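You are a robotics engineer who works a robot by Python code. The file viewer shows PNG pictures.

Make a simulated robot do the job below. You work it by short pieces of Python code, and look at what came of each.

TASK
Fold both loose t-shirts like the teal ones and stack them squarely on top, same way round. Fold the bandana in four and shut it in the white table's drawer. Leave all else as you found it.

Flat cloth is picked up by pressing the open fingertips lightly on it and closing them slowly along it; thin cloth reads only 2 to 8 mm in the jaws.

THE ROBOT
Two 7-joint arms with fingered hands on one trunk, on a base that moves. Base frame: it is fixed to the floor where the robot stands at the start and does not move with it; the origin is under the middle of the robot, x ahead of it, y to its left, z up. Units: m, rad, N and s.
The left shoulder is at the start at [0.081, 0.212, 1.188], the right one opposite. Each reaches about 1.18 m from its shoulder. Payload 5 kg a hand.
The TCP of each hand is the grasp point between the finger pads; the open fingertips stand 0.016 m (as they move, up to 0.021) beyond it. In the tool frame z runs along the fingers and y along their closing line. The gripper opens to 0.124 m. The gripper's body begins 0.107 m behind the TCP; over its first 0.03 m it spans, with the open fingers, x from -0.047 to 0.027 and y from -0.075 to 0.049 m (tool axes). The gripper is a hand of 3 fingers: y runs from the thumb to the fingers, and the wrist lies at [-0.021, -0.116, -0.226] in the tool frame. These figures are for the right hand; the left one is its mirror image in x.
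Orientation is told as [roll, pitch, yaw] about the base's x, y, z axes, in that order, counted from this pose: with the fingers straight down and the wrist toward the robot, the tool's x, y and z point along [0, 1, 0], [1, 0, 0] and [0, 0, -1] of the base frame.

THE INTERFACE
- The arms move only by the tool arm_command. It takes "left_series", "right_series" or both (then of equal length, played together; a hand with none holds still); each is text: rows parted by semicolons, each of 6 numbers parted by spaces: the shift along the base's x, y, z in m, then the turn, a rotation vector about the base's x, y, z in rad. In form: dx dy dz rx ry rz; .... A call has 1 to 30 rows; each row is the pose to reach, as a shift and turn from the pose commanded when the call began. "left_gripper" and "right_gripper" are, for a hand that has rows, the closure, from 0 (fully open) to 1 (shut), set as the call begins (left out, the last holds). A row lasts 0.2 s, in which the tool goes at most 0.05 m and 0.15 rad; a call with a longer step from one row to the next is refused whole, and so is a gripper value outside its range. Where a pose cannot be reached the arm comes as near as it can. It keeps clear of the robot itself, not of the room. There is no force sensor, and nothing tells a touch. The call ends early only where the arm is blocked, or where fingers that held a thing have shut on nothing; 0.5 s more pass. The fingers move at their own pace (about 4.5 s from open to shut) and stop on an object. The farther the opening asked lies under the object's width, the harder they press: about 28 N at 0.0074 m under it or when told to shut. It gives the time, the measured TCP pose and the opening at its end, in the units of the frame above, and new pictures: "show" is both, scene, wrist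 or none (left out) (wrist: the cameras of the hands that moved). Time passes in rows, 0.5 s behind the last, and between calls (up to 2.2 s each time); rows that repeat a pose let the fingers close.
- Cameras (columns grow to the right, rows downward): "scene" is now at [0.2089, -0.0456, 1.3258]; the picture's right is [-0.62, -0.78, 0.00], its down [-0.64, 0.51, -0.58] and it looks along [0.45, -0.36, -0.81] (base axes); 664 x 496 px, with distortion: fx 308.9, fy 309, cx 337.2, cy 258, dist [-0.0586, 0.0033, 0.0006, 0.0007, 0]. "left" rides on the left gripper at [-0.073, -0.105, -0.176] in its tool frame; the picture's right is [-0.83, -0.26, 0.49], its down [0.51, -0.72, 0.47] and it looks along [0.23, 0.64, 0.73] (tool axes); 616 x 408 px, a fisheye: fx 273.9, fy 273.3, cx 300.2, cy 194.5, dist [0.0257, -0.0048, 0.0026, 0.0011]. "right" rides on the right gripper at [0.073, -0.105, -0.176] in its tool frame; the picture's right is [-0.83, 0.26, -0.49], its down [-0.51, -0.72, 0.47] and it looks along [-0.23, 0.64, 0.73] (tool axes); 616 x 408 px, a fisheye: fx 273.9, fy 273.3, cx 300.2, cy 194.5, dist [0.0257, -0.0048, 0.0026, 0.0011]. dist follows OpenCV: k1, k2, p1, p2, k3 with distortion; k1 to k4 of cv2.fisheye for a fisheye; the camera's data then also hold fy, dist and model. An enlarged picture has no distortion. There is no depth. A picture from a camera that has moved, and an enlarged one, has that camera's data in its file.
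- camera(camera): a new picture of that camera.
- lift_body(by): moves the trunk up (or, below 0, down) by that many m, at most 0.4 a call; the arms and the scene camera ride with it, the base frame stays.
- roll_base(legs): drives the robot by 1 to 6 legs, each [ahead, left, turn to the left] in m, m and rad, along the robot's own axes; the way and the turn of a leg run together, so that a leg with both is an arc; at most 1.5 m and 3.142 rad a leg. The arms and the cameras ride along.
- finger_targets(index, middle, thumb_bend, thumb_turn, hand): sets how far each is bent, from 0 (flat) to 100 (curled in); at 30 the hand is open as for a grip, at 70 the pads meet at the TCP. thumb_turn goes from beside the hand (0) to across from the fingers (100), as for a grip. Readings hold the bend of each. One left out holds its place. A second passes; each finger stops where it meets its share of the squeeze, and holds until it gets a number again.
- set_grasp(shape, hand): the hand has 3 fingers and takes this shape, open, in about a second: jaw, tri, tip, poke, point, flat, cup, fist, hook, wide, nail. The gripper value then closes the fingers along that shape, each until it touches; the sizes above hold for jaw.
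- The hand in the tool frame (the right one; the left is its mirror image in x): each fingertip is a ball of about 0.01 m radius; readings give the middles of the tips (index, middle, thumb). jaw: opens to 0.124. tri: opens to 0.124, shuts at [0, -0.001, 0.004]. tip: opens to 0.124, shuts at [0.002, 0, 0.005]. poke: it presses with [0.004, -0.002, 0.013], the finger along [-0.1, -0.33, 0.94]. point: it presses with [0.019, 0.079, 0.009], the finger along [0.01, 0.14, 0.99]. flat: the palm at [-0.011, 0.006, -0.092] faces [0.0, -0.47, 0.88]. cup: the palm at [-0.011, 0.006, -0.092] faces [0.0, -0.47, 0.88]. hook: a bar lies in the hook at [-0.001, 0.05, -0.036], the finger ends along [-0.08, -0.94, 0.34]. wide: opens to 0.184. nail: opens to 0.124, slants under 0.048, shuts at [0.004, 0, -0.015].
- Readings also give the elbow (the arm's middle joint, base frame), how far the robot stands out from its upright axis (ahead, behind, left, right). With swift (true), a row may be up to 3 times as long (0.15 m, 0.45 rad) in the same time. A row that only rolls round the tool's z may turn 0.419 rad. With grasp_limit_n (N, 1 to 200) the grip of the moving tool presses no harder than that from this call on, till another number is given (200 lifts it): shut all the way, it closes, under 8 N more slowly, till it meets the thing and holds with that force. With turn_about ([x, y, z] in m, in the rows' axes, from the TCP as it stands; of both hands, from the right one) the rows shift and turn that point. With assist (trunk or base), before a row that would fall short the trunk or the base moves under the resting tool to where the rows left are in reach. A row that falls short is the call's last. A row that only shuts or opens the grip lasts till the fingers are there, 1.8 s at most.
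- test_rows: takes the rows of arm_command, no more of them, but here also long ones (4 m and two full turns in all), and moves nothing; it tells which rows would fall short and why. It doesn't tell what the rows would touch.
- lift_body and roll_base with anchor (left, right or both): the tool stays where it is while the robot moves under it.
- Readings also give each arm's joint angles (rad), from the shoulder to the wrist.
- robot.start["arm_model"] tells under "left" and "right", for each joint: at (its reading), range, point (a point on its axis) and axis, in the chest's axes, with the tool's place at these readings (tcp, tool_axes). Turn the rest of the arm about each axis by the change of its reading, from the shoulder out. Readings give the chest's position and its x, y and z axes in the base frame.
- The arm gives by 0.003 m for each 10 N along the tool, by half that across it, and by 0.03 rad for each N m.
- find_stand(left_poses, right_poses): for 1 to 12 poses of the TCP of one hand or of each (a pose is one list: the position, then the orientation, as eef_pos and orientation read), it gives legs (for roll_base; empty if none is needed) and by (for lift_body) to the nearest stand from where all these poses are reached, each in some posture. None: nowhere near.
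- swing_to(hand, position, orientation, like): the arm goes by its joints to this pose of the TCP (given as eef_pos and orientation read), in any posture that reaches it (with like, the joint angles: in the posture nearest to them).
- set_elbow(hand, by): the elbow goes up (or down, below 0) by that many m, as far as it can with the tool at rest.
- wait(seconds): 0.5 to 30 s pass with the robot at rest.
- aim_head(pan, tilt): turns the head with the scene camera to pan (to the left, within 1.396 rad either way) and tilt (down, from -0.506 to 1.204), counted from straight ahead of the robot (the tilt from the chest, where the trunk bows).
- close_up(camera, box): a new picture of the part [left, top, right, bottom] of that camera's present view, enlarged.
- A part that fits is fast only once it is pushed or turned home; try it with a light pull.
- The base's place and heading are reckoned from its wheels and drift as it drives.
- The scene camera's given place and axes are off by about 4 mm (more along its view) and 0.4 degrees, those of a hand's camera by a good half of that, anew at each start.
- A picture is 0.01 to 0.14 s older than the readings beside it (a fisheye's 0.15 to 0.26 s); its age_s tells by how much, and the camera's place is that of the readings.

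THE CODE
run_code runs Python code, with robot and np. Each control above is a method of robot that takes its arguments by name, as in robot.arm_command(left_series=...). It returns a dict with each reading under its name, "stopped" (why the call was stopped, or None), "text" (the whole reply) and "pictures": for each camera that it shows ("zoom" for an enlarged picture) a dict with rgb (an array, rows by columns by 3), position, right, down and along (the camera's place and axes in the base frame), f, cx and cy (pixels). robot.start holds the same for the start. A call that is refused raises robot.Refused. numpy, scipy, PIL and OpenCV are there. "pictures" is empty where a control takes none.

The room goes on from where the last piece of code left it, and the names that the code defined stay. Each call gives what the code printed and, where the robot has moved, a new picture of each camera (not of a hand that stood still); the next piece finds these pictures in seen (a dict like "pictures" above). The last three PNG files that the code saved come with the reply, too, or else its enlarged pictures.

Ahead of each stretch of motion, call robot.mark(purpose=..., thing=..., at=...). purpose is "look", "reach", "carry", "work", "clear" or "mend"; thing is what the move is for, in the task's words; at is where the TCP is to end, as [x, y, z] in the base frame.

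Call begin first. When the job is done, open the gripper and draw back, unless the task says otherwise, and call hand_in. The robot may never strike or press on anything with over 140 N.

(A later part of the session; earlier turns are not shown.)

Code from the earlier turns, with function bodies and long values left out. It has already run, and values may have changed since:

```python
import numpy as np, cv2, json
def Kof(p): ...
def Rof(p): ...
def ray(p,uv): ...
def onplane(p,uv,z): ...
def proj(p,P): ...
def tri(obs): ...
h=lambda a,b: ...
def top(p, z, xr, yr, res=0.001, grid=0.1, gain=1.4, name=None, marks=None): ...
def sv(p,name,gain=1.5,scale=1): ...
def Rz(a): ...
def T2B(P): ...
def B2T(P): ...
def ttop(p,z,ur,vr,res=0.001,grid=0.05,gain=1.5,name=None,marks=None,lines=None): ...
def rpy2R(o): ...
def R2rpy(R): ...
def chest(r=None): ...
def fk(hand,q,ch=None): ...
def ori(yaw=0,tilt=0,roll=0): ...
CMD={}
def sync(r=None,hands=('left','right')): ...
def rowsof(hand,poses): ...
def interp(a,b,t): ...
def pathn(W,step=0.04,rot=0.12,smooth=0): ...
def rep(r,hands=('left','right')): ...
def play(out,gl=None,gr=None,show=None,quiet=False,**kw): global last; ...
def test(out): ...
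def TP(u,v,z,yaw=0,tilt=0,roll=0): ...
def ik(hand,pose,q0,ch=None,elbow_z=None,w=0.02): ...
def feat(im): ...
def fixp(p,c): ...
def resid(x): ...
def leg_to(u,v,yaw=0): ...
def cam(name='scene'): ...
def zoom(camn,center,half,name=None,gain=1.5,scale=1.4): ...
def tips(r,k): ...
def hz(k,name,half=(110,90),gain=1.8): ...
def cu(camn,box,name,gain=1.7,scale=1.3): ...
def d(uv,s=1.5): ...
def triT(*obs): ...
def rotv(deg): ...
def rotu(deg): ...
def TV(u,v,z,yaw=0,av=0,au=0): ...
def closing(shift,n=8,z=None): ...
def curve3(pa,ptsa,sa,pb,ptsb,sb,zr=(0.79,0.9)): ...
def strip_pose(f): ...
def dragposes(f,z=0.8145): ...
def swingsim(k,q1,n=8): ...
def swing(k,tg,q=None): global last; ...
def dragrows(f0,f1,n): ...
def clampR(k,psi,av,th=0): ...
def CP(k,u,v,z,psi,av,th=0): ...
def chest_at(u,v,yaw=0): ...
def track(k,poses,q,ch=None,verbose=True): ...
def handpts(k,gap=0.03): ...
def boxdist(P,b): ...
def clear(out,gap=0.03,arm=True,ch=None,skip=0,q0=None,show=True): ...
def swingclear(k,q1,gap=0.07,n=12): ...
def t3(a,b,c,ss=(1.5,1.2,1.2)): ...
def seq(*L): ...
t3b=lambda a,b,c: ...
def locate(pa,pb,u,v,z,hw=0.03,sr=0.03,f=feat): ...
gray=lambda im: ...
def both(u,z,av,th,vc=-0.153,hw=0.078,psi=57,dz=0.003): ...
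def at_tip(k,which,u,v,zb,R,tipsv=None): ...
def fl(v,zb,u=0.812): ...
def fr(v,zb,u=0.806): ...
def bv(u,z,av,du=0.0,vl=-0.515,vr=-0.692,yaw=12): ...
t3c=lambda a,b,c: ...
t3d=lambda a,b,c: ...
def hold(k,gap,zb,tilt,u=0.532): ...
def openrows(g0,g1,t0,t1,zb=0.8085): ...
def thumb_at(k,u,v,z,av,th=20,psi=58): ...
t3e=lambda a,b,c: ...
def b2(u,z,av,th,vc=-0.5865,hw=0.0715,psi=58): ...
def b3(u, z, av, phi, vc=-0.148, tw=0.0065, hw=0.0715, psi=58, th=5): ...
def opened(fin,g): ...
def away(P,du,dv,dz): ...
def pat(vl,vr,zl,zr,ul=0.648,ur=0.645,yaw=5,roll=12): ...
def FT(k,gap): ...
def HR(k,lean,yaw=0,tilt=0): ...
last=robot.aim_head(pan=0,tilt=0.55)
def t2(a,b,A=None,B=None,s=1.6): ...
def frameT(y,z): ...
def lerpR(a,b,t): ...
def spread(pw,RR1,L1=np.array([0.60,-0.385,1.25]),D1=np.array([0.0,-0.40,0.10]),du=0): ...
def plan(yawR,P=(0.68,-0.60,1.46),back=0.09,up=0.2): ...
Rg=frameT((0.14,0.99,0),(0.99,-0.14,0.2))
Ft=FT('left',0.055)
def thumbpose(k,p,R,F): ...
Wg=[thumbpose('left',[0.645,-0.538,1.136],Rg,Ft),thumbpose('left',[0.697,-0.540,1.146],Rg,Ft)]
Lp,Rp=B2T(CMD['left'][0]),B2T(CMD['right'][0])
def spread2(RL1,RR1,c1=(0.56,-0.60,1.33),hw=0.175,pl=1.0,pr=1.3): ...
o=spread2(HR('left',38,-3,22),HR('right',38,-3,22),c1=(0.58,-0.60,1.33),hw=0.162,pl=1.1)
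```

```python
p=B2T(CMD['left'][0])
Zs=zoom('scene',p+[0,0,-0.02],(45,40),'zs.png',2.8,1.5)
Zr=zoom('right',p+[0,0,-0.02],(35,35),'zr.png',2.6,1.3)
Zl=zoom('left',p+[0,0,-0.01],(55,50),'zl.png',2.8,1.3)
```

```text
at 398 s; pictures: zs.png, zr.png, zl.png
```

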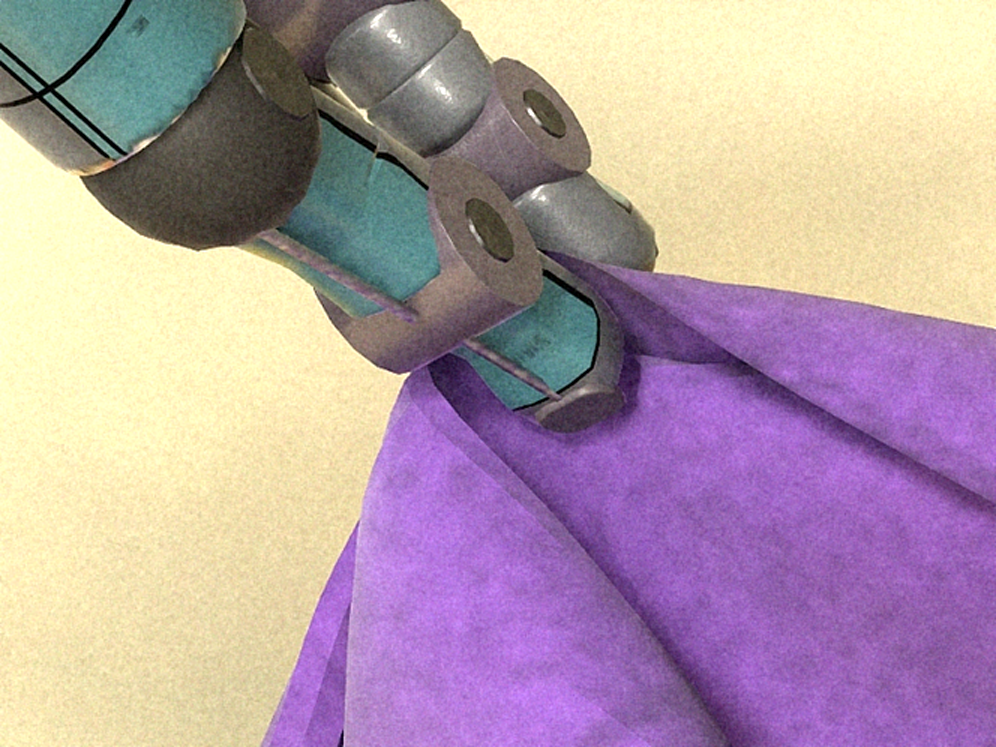

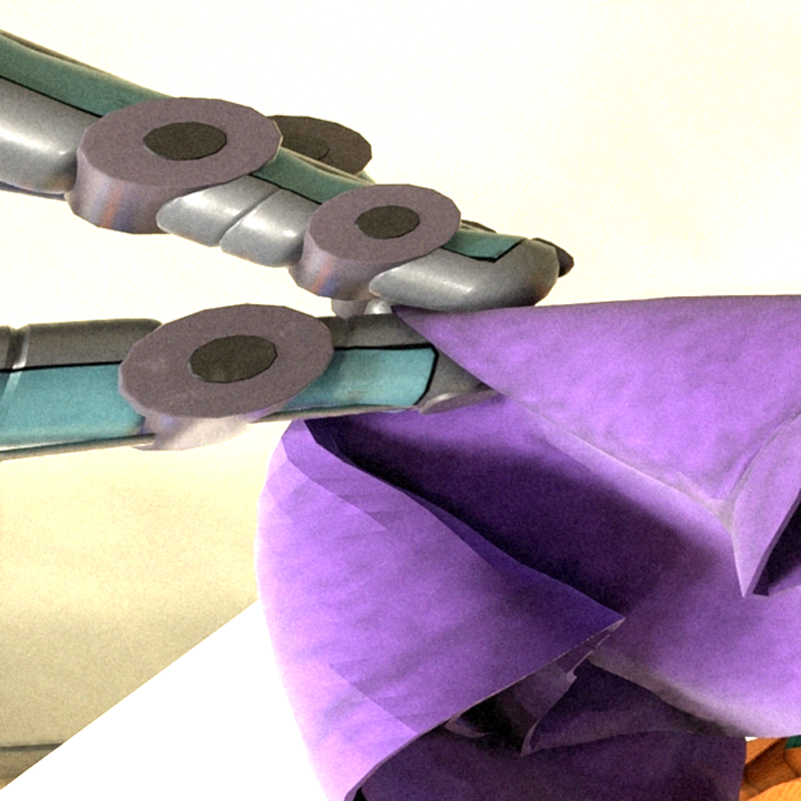

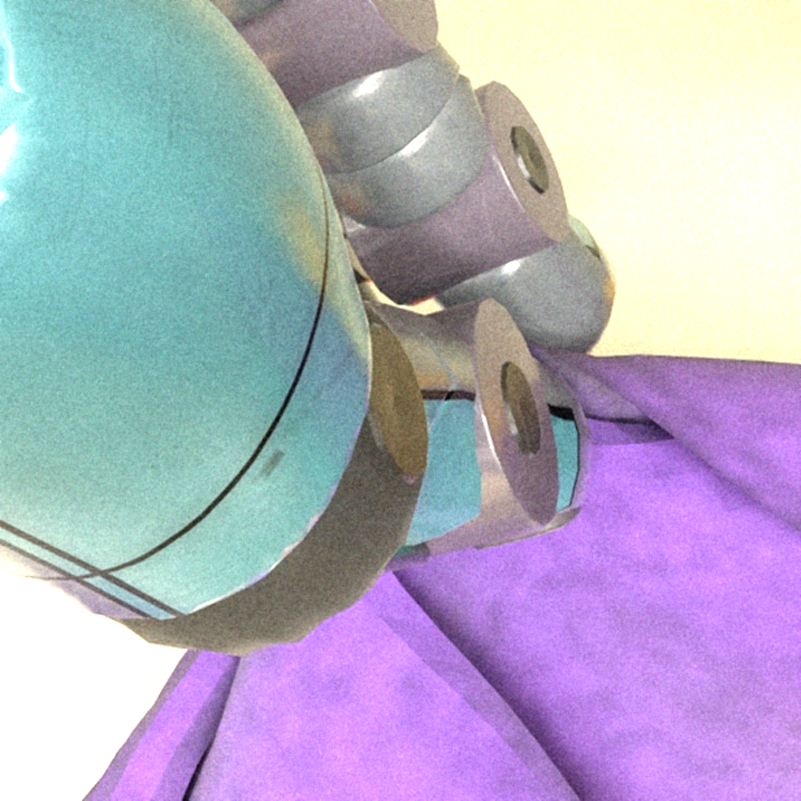

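```python
Lp,Rp=B2T(CMD['left'][0]),B2T(CMD['right'][0])
RL0,RR0=CMD['left'][1],CMD['right'][1]
RL1=HR('left',78,-15,0); RR1=Rz(np.radians(-30))@HR('right',50,-3,15); R1p=np.array([0.63,-0.65,1.44]); Wl={'left':[],'right':[]}
for t in np.linspace(0,1,6)[1:]:
    P=Rp+(R1p-Rp)*t; a=np.radians(90+(25-90)*t); r=0.322-0.005*t
    Wl['right'].append((T2B(P),lerpR(RR0,RR1,t))); Wl['left'].append((T2B(P+[-0.012*t,r*np.sin(a),-r*np.cos(a)]),lerpR(RL0,RL1,t)))
o=pathn(Wl,step=0.025,rot=0.1,smooth=1); test(o); clear(o,gap=0.004); print(B2T(o['left'][-1][0]))
robot.mark(purpose='mend',thing='purple t-shirt, free a fold caught in the left grip',at=[float(x) for x in o['left'][-1][0]])
play(o)
Zs=zoom('scene',[0.62,-0.58,1.2],(110,130),'zs.png',2.4,1.5)
Zl=hz('left','zl.png',(130,110),2.8)
Zr=zoom('right',B2T(CMD['left'][0]),(80,80),'zr.png',2.4,1.2)
```

```text
11 rows: every row is in reach
left fingertips at the last pose, as now bent (base frame): [[0.685, -0.439, 1.161], [0.682, -0.435, 1.135], [0.671, -0.442, 1.151]]
right fingertips at the last pose, as now bent (base frame): [[0.72, -0.558, 1.445], [0.711, -0.572, 1.425], [0.705, -0.557, 1.435]]
left clear {} ik worst 0.0 q end [ 0.78  0.59 -0.26  2.26  0.78 -0.89  1.54]
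right clear {} ik worst 0.0 q end [ 2.61  0.81 -1.58  2.17  1.01 -1.49  2.4 ]
[ 0.618  -0.516   1.1527]
left T [ 0.6173 -0.5184  1.1529] err [-0.0004 -0.0025  0.0002] rot 0.007 gap 0.0 bend [70.0, 71.0, 70.0, 100.0] q [0.789, 0.597, -0.267, 2.265, 0.764, -0.876, 1.555] elbow [ 0.17 -0.11  0.91]
right T [ 0.6301 -0.6521  1.4402] err [ 0.0004 -0.0021  0.0002] rot 0.002 gap 0.0 bend [70.0, 72.0, 70.0, 100.0] q [2.606, 0.808, -1.578, 2.166, 1.014, -1.491, 2.395] elbow [ 0.3  -1.12  1.47]
at 402 s; pictures: scene, right, left, zs.png, zl.png, zr.png
```

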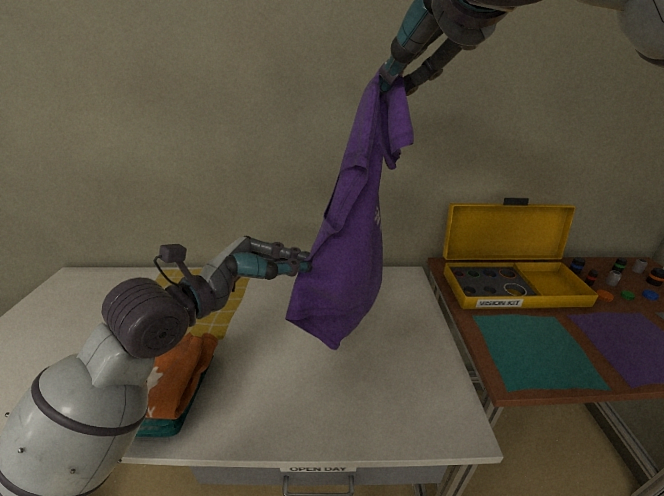

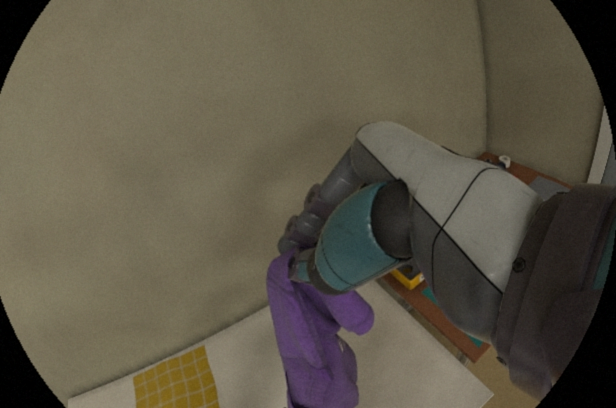

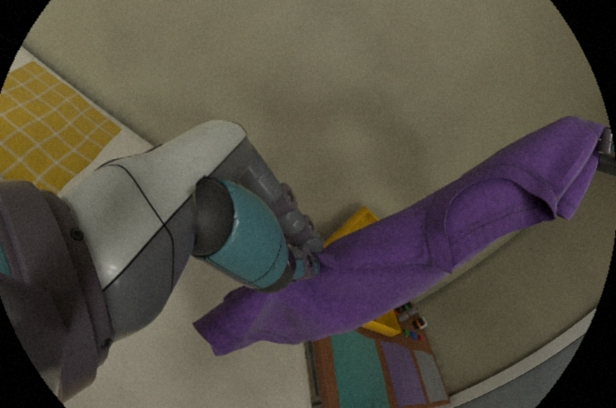

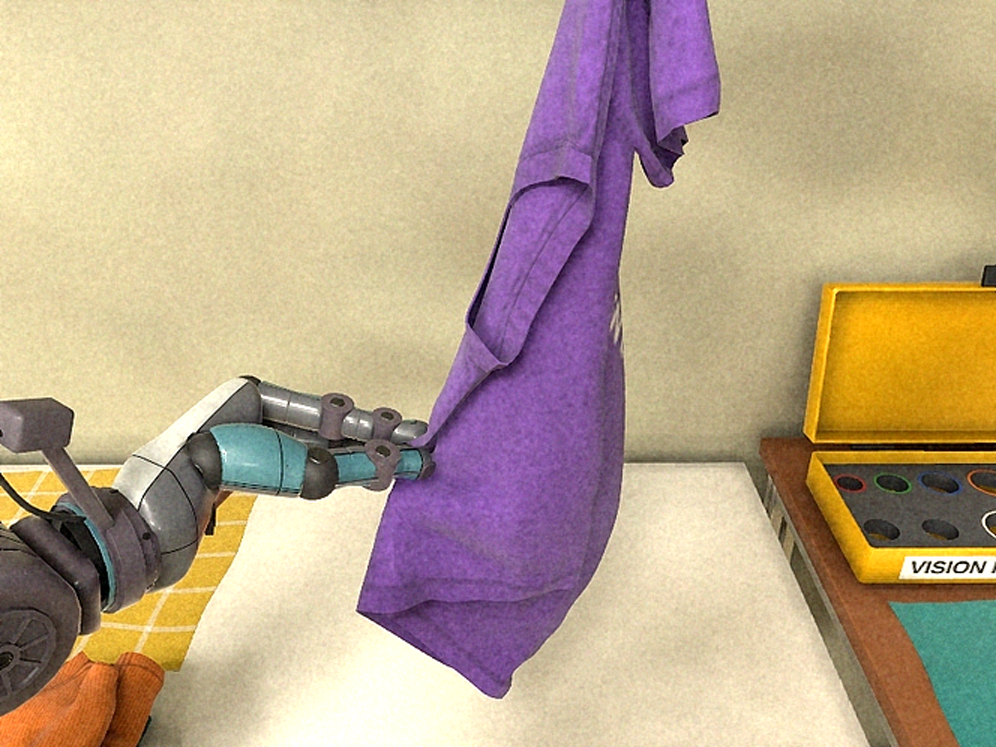

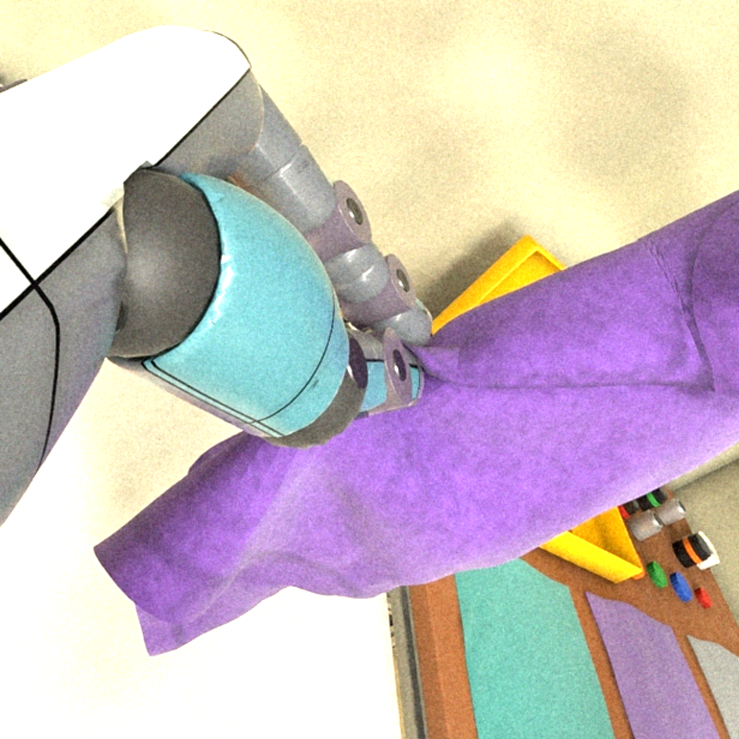

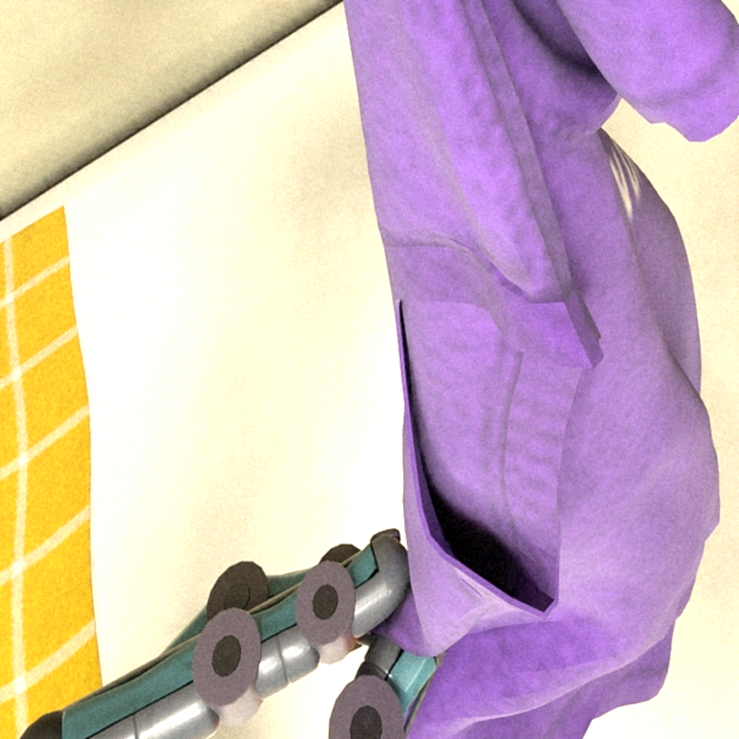

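```python
play({'left':[CMD['left']]*7},gl=0.89)
Zs=zoom('scene',[0.62,-0.58,1.2],(110,130),'zs.png',2.4,1.5)
Zl=hz('left','zl.png',(130,110),2.8)
Zr=zoom('right',B2T(CMD['left'][0]),(80,80),'zr.png',2.4,1.2)
```

```text
left T [ 0.6176 -0.5181  1.1528] err [-0.0001 -0.0021  0.0001] rot 0.006 gap 0.0148 bend [66.0, 65.0, 65.0, 100.0] q [0.789, 0.597, -0.267, 2.265, 0.764, -0.876, 1.553] elbow [ 0.17 -0.11  0.91]
at 406 s; pictures: scene, left, zs.png, zl.png, zr.png
```

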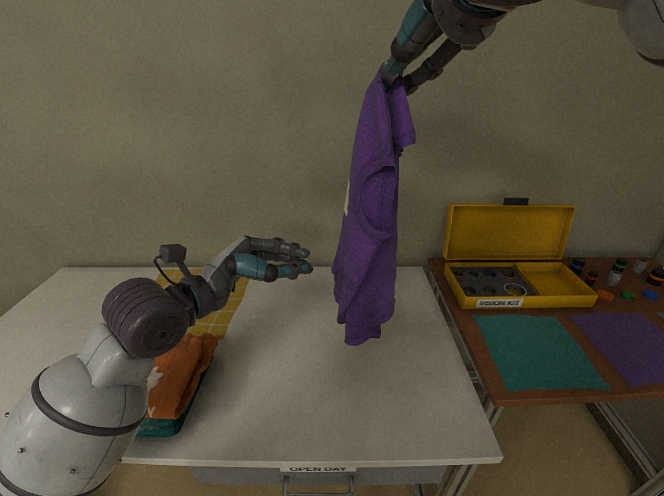

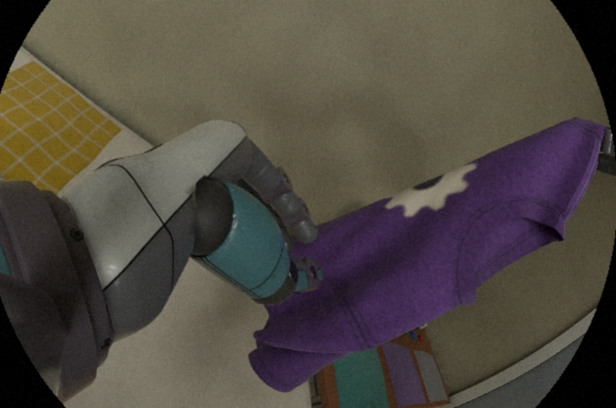

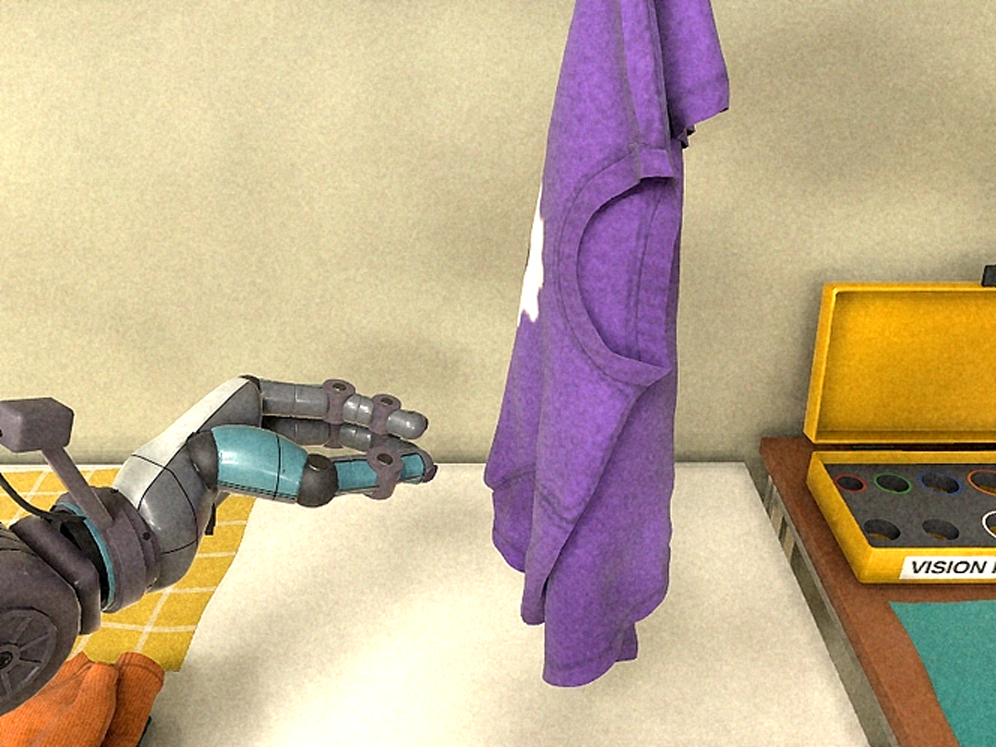

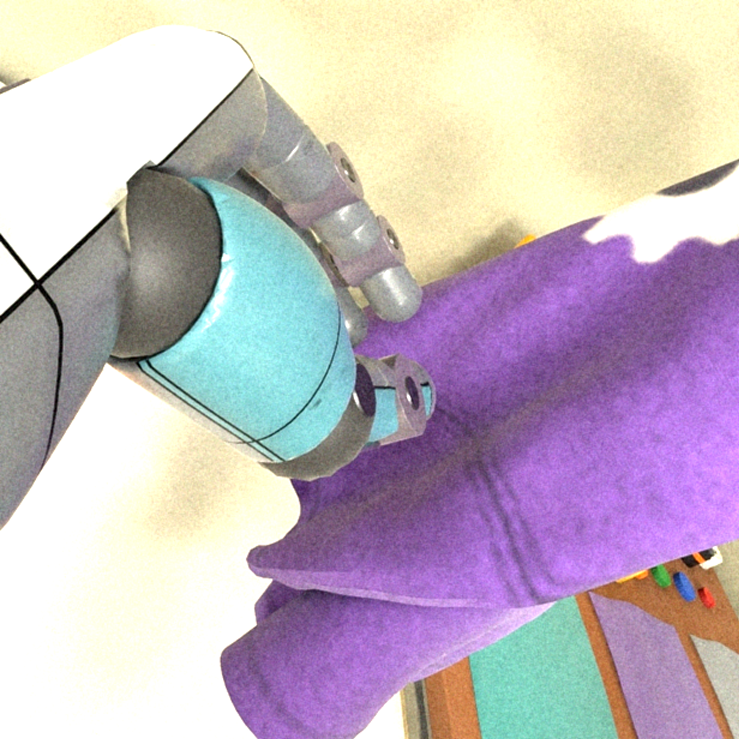

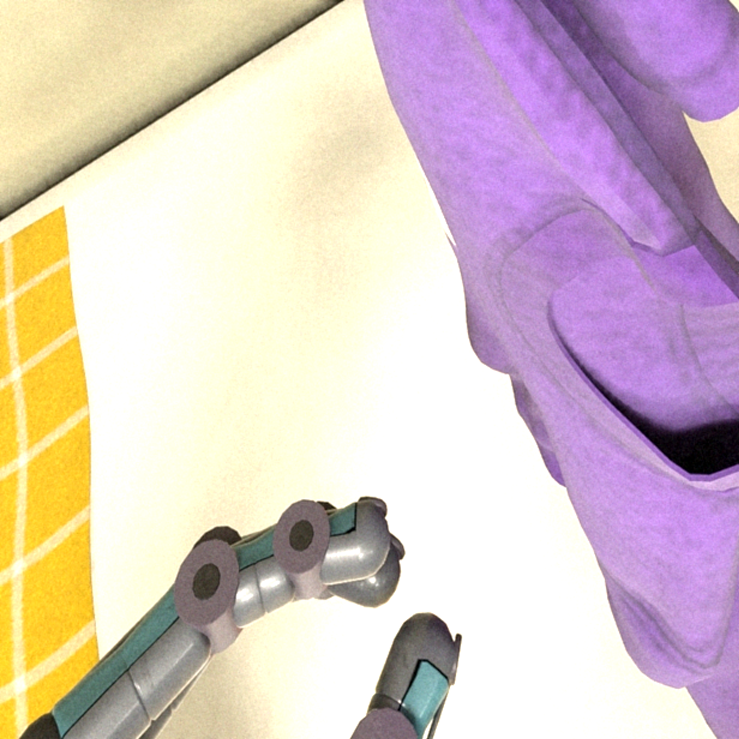

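```python
Zs=zoom('scene',[0.57,-0.62,1.10],(55,60),'zs.png',2.8,1.6)
Zl=zoom('left',[0.57,-0.62,1.10],(85,80),'zl.png',3.0,1.5)
Zr=zoom('right',[0.57,-0.62,1.10],(45,45),'zr.png',2.4,1.3)
```

```text
at 408 s; pictures: zs.png, zl.png, zr.png
```

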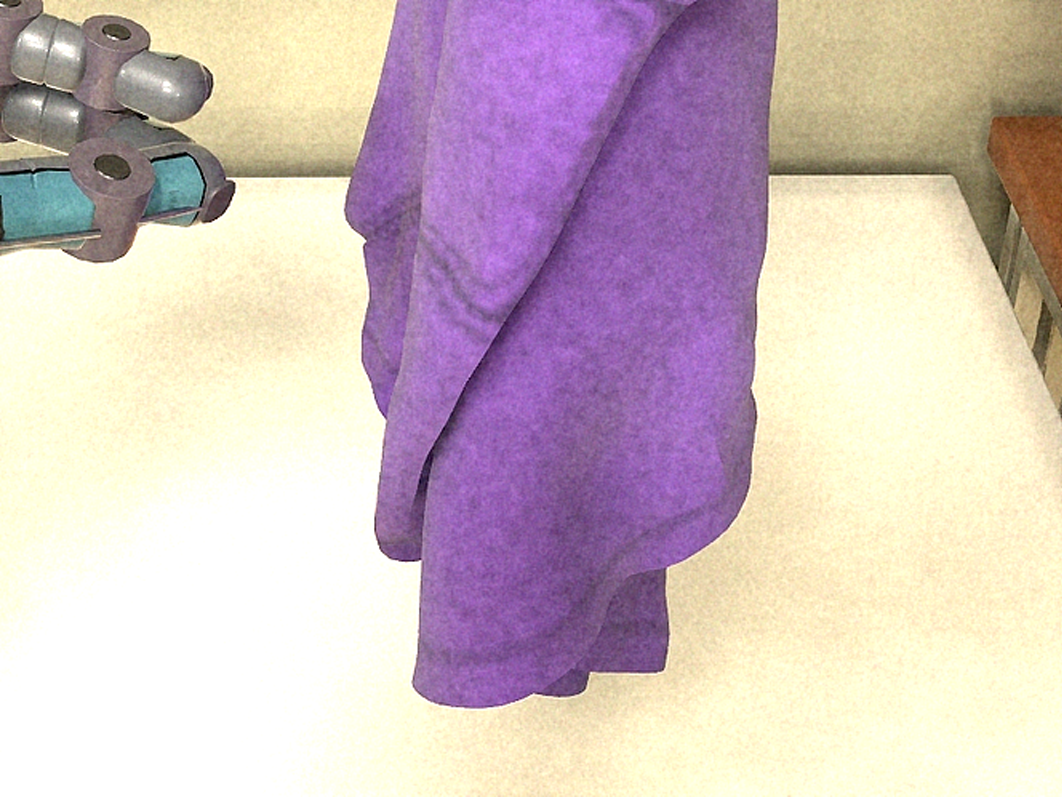

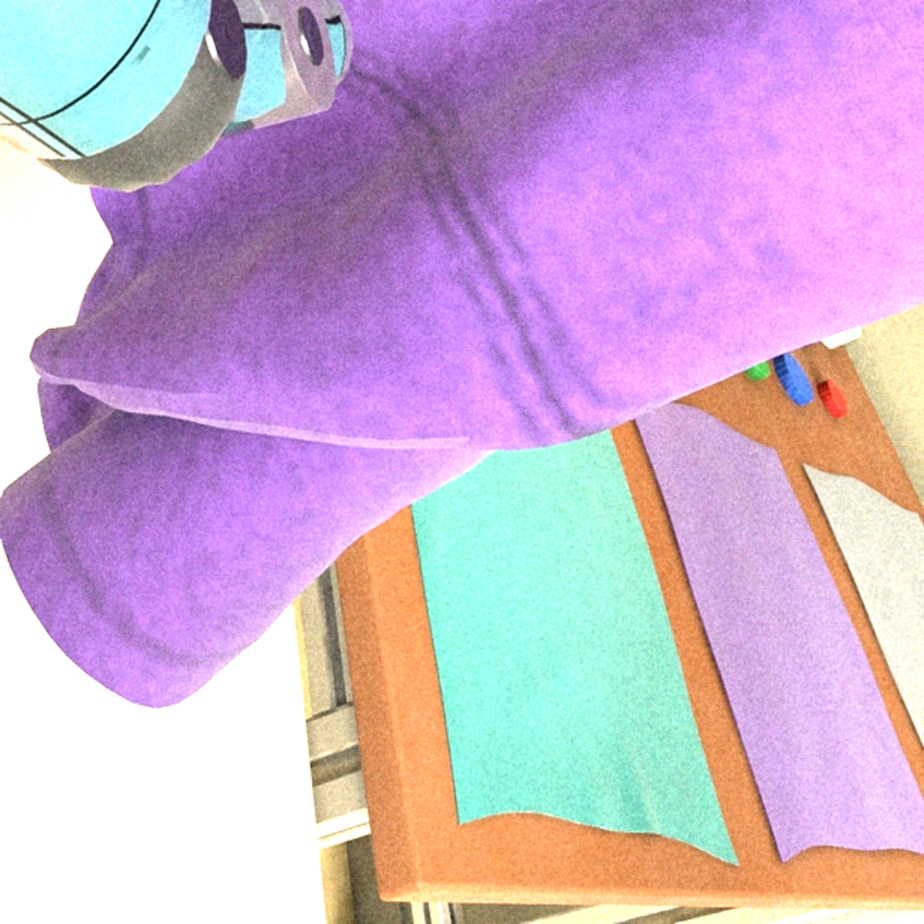

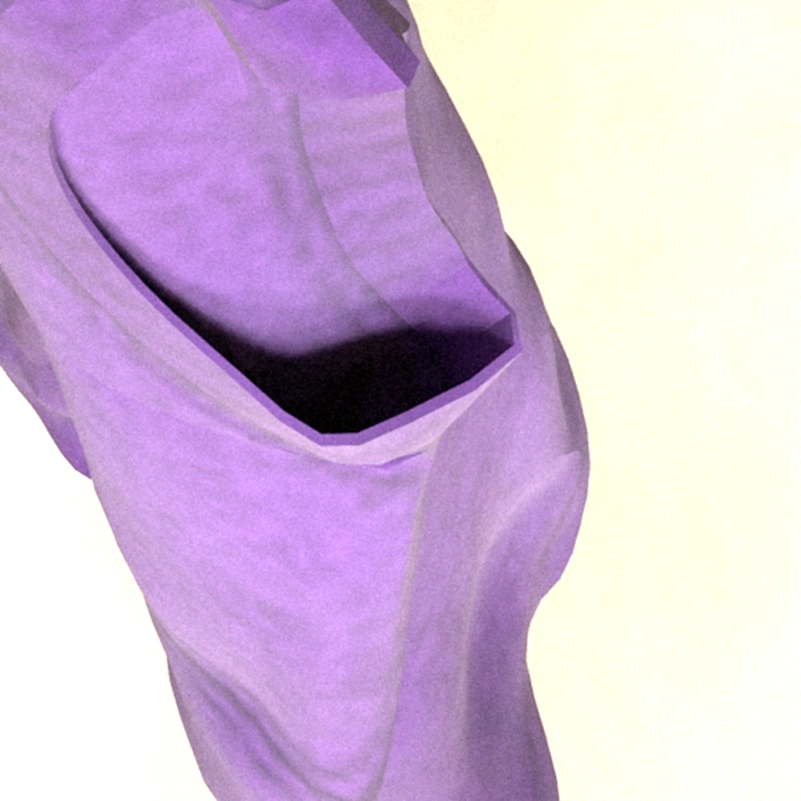

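```python
RRe=Rz(np.radians(-64))@HR('right',50,-3,15)
Rg=frameT((0.2,0.98,0),(0.98,-0.2,0.2)); Ft=FT('left',0.045)
E={'right':(T2B([0.71,-0.58,1.46]),RRe),'left':thumbpose('left',[0.615,-0.535,1.165],Rg,Ft)}
mid={'right':interp(CMD['right'],E['right'],0.6),'left':(T2B([0.575,-0.50,1.155]),lerpR(CMD['left'][1],Rg,0.45))}
o=pathn(seq(mid,E),step=0.016,rot=0.08,smooth=1); test(o)
robot.mark(purpose='reach',thing='purple t-shirt, its left shoulder',at=[float(x) for x in T2B([0.69,-0.48,1.17])])
play(o,gl=0.64)
Zs=zoom('scene',[0.68,-0.54,1.18],(55,60),'zs.png',2.6,1.5)
Zl=zoom('left',[0.68,-0.54,1.17],(110,100),'zl.png',2.8,1.4)
Zr=zoom('right',[0.68,-0.54,1.16],(55,50),'zr.png',2.4,1.2)
```

```text
16 rows: every row is in reach
left fingertips at the last pose, as now bent (base frame): [[0.681, -0.403, 1.173], [0.686, -0.403, 1.151], [0.679, -0.438, 1.165]]
right fingertips at the last pose, as now bent (base frame): [[0.791, -0.482, 1.465], [0.776, -0.489, 1.445], [0.779, -0.472, 1.455]]
left T [ 0.6171 -0.5033  1.1644] err [-0.0005 -0.0019  0.0002] rot 0.004 gap 0.0432 bend [56.0, 56.0, 57.0, 100.0] q [0.705, 0.171, -0.658, 2.248, -1.129, -1.312, 2.524] elbow [ 0.16 -0.31  0.82]
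right T [ 0.71   -0.5817  1.4598] err [ 0.0002 -0.0017 -0.0002] rot 0.006 gap 0.0 bend [70.0, 72.0, 70.0, 100.0] q [2.637, 0.325, -1.696, 1.726, 1.045, -1.958, 2.737] elbow [ 0.38 -0.91  1.54]
at 413 s; pictures: scene, right, left, zs.png, zl.png, zr.png
```

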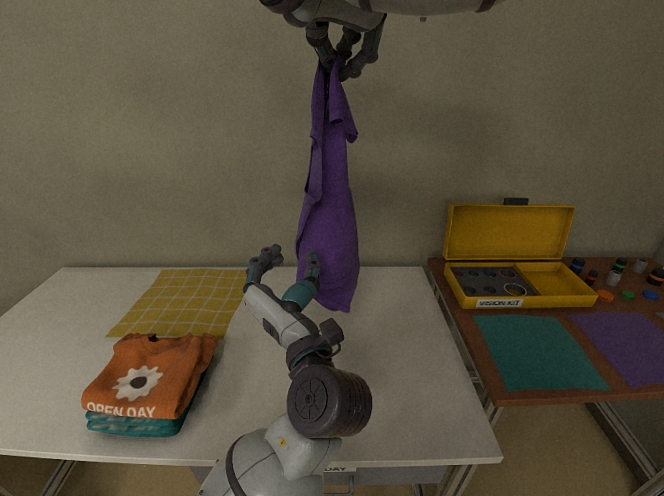

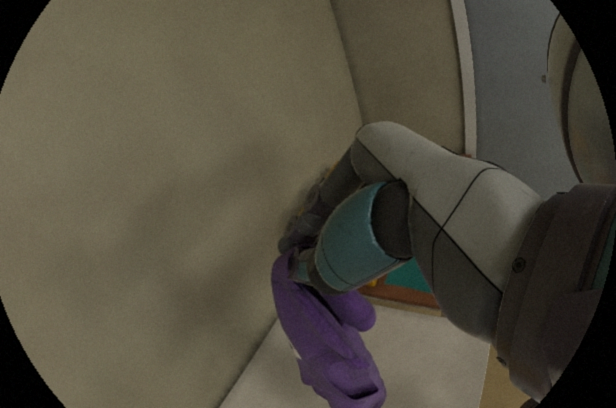

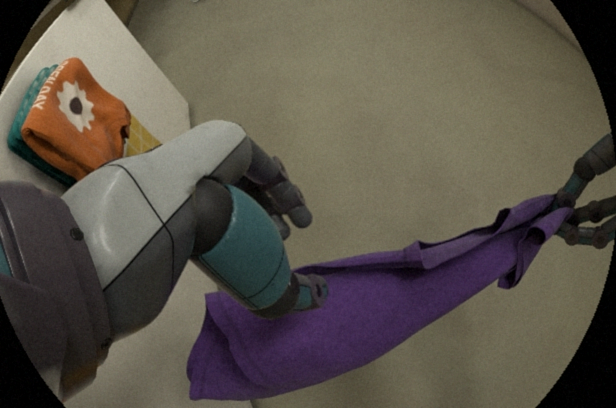

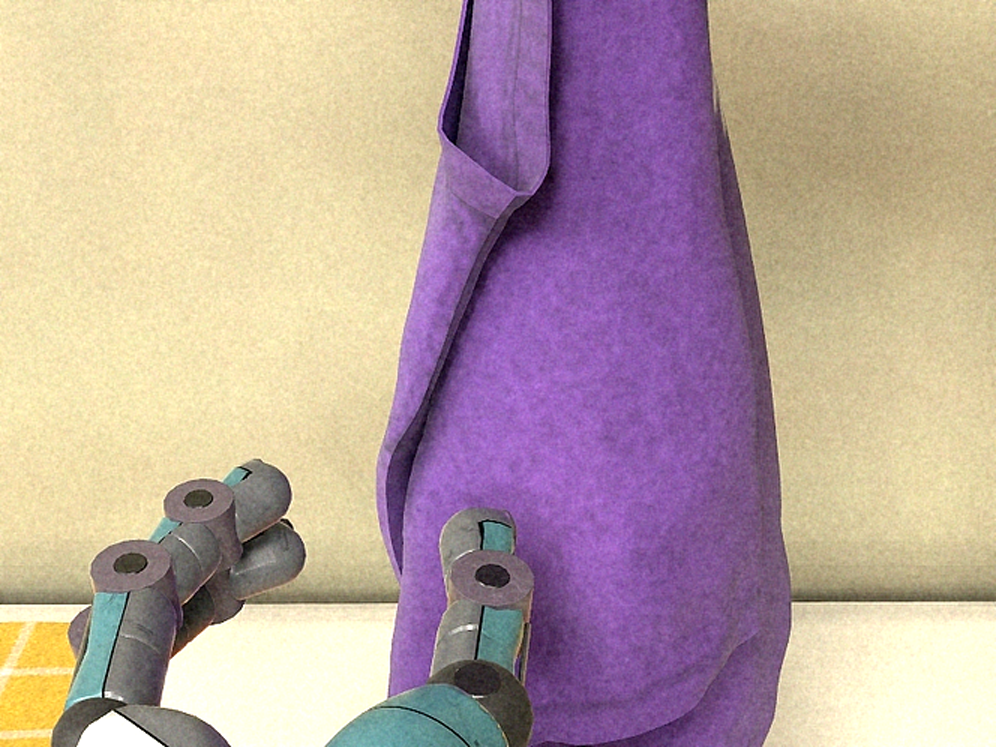

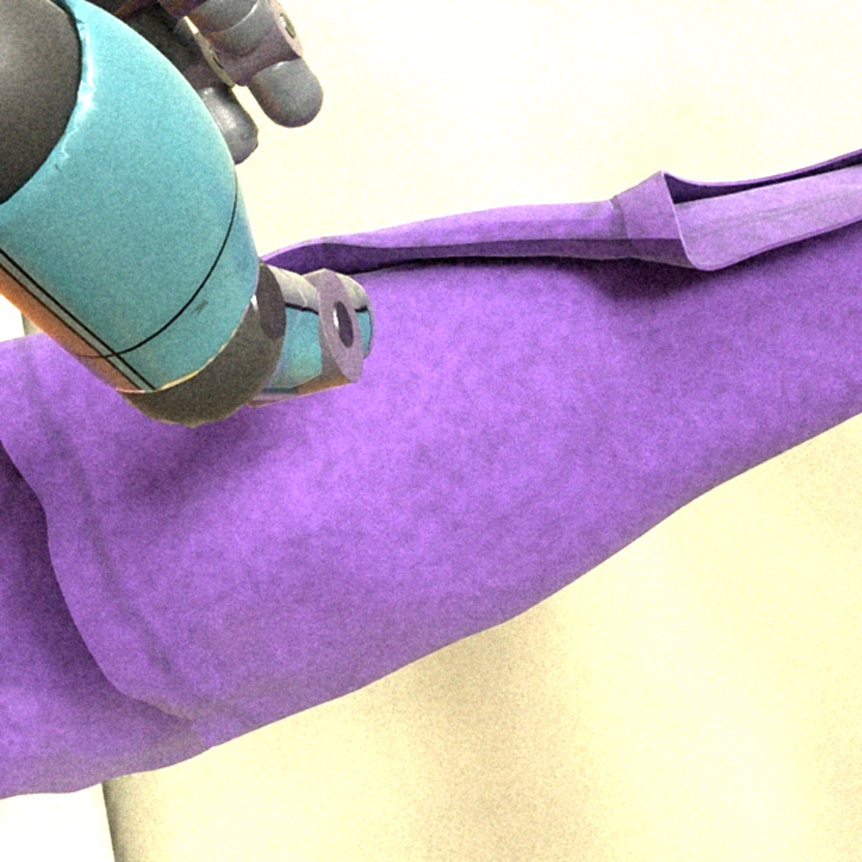

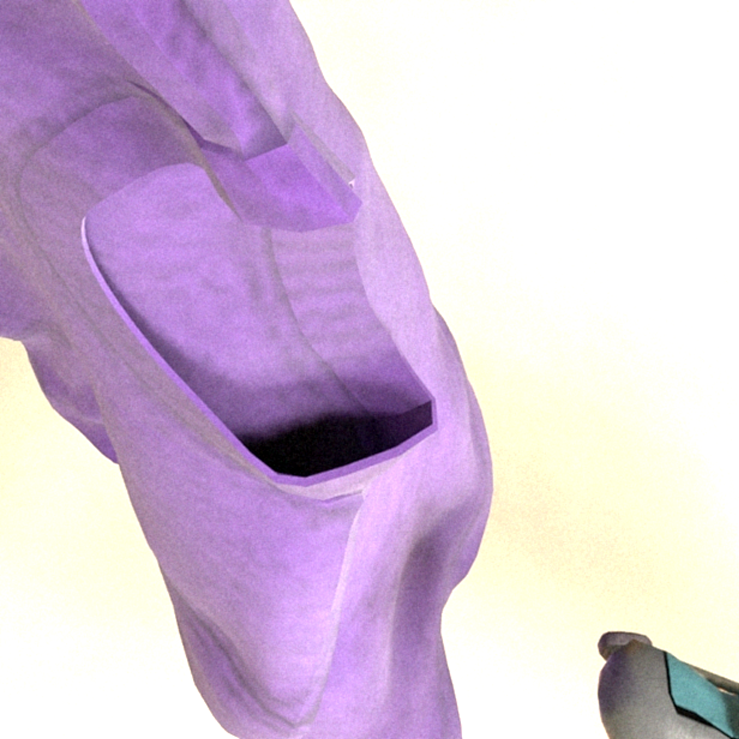

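```python
S=(1.5,1.2,1.4)
print('neck',t3((525,196),(435,425),(705,268),S))
print('collar seam',t3((497,218),(363,492),(622,240),S))
print('shoulder',t3((400,447),(305,722),(345,246),S))
for name,uv in (('rim a',(348,560)),('rim b',(332,640)),('wall a',(250,520)),('wall b',(230,620)),('lobe a',(440,330)),('lobe b',(490,480)),('lobe c',(455,590))):
    print(name,[B2T(onplane(Zr,[d(uv,1.2)],z))[0].round(3).tolist() for z in (1.22,1.18,1.14,1.05)])
print(tips(last,'left'))
```

```text
neck (array([ 0.6507, -0.5511,  1.2539]), array([0.0024, 0.0048, 0.0055]))
collar seam (array([ 0.6634, -0.5384,  1.2415]), array([0.0041, 0.0056, 0.0031]))
shoulder (array([ 0.678 , -0.5064,  1.1631]), array([0.0052, 0.0037, 0.005 ]))
rim a [[0.668, -0.525, 1.22], [0.675, -0.53, 1.18], [0.683, -0.535, 1.14], [0.7, -0.548, 1.05]]
rim b [[0.667, -0.512, 1.22], [0.675, -0.516, 1.18], [0.682, -0.52, 1.14], [0.699, -0.529, 1.05]]
wall a [[0.688, -0.522, 1.22], [0.697, -0.527, 1.18], [0.707, -0.532, 1.14], [0.729, -0.543, 1.05]]
wall b [[0.686, -0.506, 1.22], [0.696, -0.509, 1.18], [0.705, -0.512, 1.14], [0.727, -0.52, 1.05]]
lobe a [[0.66, -0.57, 1.22], [0.667, -0.58, 1.18], [0.674, -0.59, 1.14], [0.689, -0.613, 1.05]]
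lobe b [[0.645, -0.549, 1.22], [0.65, -0.557, 1.18], [0.656, -0.565, 1.14], [0.668, -0.583, 1.05]]
lobe c [[0.648, -0.53, 1.22], [0.653, -0.536, 1.18], [0.659, -0.542, 1.14], [0.671, -0.555, 1.05]]
[[ 0.6271 -0.4719  1.1731]
 [ 0.6316 -0.4734  1.151 ]
 [ 0.6131 -0.5361  1.1651]]
at 413 s; pictures: none, as the robot has not moved
```

```python
Rg2=Rz(np.radians(-15))@Rg
Wg=[thumbpose('left',[0.632,-0.566,1.240],Rg,Ft),thumbpose('left',[0.668,-0.566,1.248],Rg,Ft),thumbpose('left',[0.680,-0.535,1.242],Rg,Ft),thumbpose('left',[0.692,-0.505,1.228],Rg2,Ft)]
o=pathn({'left':Wg},step=[0.02,0.011,0.011,0.011],rot=0.08); test(o)
play(o)
Zs=zoom('scene',[0.68,-0.52,1.20],(55,60),'zs.png',2.6,1.5)
Zl=zoom('left',[0.68,-0.50,1.20],(110,100),'zl.png',2.8,1.4)
Zr=zoom('right',[0.68,-0.52,1.20],(65,60),'zr.png',2.4,1.2)
```

```text
17 rows: every row is in reach
left fingertips at the last pose, as now bent (base frame): [[0.771, -0.35, 1.236], [0.775, -0.351, 1.214], [0.75, -0.412, 1.228]]
left T [ 0.7034 -0.4758  1.2277] err [ 0.0004 -0.0025  0.0005] rot 0.004 gap 0.0432 bend [56.0, 56.0, 57.0, 100.0] q [0.904, 0.356, -0.536, 2.201, -0.63, -1.143, 2.506] elbow [ 0.24 -0.22  0.88]
at 419 s; pictures: scene, left, zs.png, zl.png, zr.png
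```

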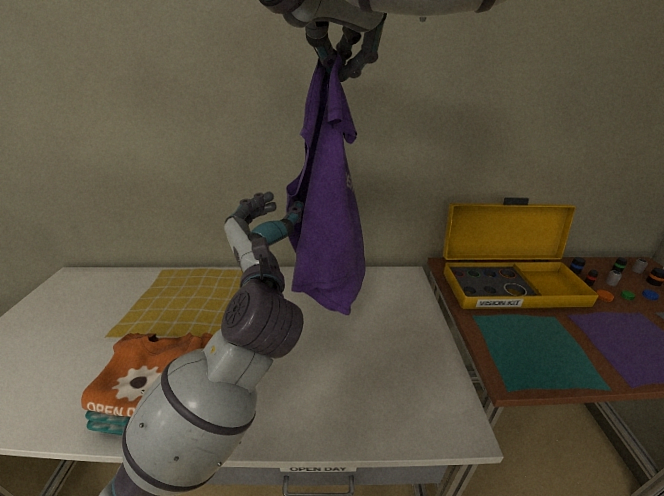

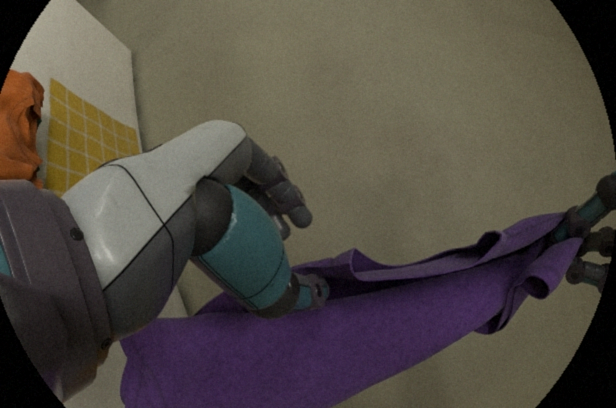

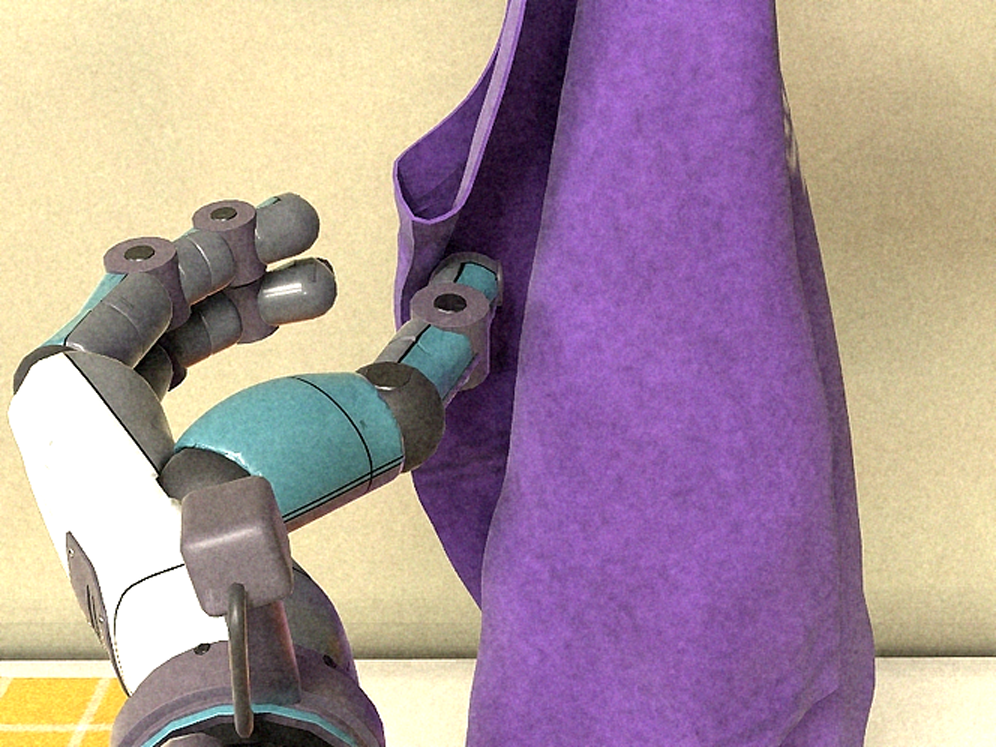

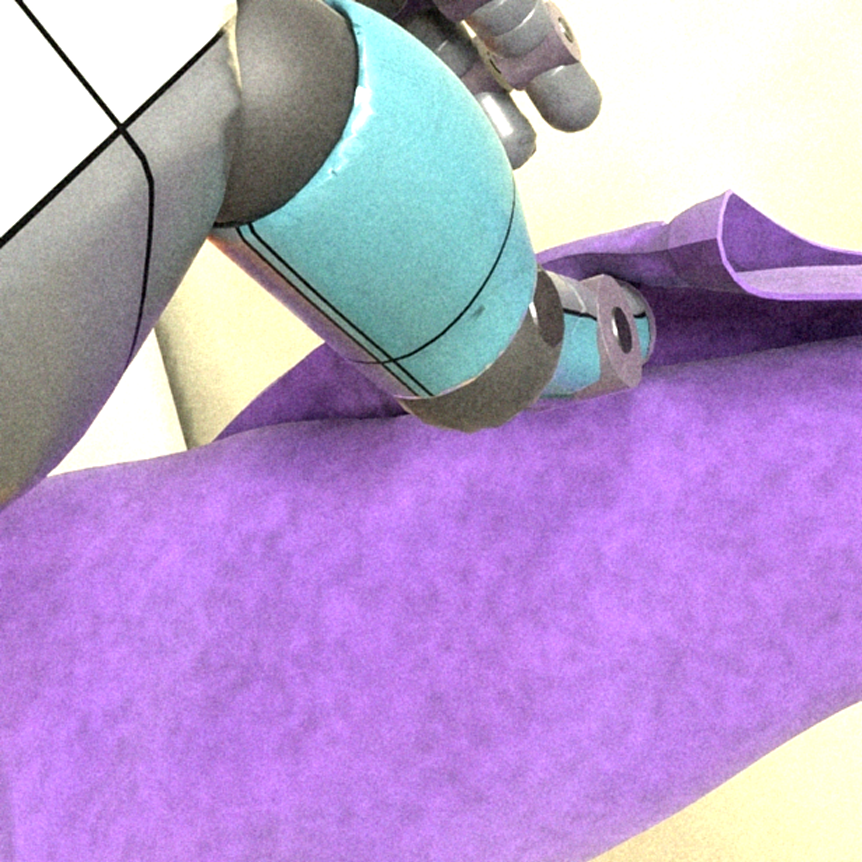

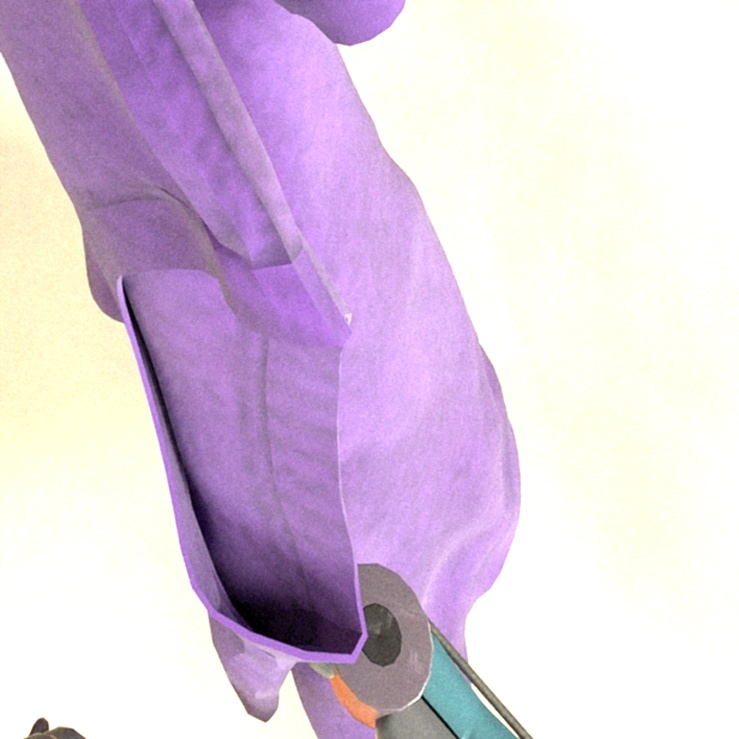

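```python
S=(1.5,1.2,1.4)
print('neck',t3((432,221),(360,650),(738,270),S))
print('collar seam',t3((412,275),(295,662),(672,255),S))
print('rim low',t3((412,480),None,(325,342),S))
for name,uv in (('sh',(262,720)),('w',(215,650)),('w2',(205,600))):
    print(name,[B2T(onplane(Zr,[d(uv,1.2)],z))[0].round(3).tolist() for z in (1.2,1.17,1.14,1.10)])
print(tips(last,'left'))
```

```text
neck (array([ 0.6608, -0.5035,  1.2594]), array([0.003 , 0.0031, 0.0034]))
collar seam (array([ 0.6739, -0.4961,  1.2436]), array([0.0079, 0.0036, 0.0073]))
rim low (array([ 0.686 , -0.4872,  1.1624]), array([0.001, 0.001]))
sh [[0.69, -0.484, 1.2], [0.697, -0.485, 1.17], [0.704, -0.486, 1.14], [0.714, -0.487, 1.1]]
w [[0.705, -0.489, 1.2], [0.713, -0.49, 1.17], [0.721, -0.492, 1.14], [0.732, -0.493, 1.1]]
w2 [[0.711, -0.496, 1.2], [0.719, -0.498, 1.17], [0.728, -0.499, 1.14], [0.739, -0.502, 1.1]]
[[ 0.7212 -0.4481  1.2365]
 [ 0.7252 -0.4507  1.2144]
 [ 0.691  -0.5065  1.2283]]
at 419 s; pictures: none, as the robot has not moved
```

```python
Rg3=Rz(np.radians(-22))@Rg
Wg=[thumbpose('left',[0.703,-0.495,1.202],Rg2,Ft),thumbpose('left',[0.716,-0.482,1.174],Rg3,Ft)]
o=pathn({'left':Wg},step=0.009,rot=0.08); test(o)
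play(o,gl=0.75)
Zs=zoom('scene',[0.70,-0.49,1.18],(45,50),'zs.png',2.6,1.5)
Zl=hz('left','zl.png',(90,80),2.8)
Zr=zoom('right',[0.70,-0.48,1.18],(50,45),'zr.png',2.4,1.2)
```

```text
8 rows: every row is in reach
left fingertips at the last pose, as now bent (base frame): [[0.799, -0.327, 1.182], [0.803, -0.329, 1.16], [0.771, -0.385, 1.174]]
left T [ 0.7312 -0.4533  1.1735] err [ 0.0002 -0.0014  0.0003] rot 0.002 gap 0.0292 bend [60.0, 60.0, 60.0, 100.0] q [0.841, 0.463, -0.499, 2.117, -0.553, -0.913, 2.625] elbow [ 0.2  -0.17  0.88]
at 423 s; pictures: scene, left, zs.png, zl.png, zr.png
```

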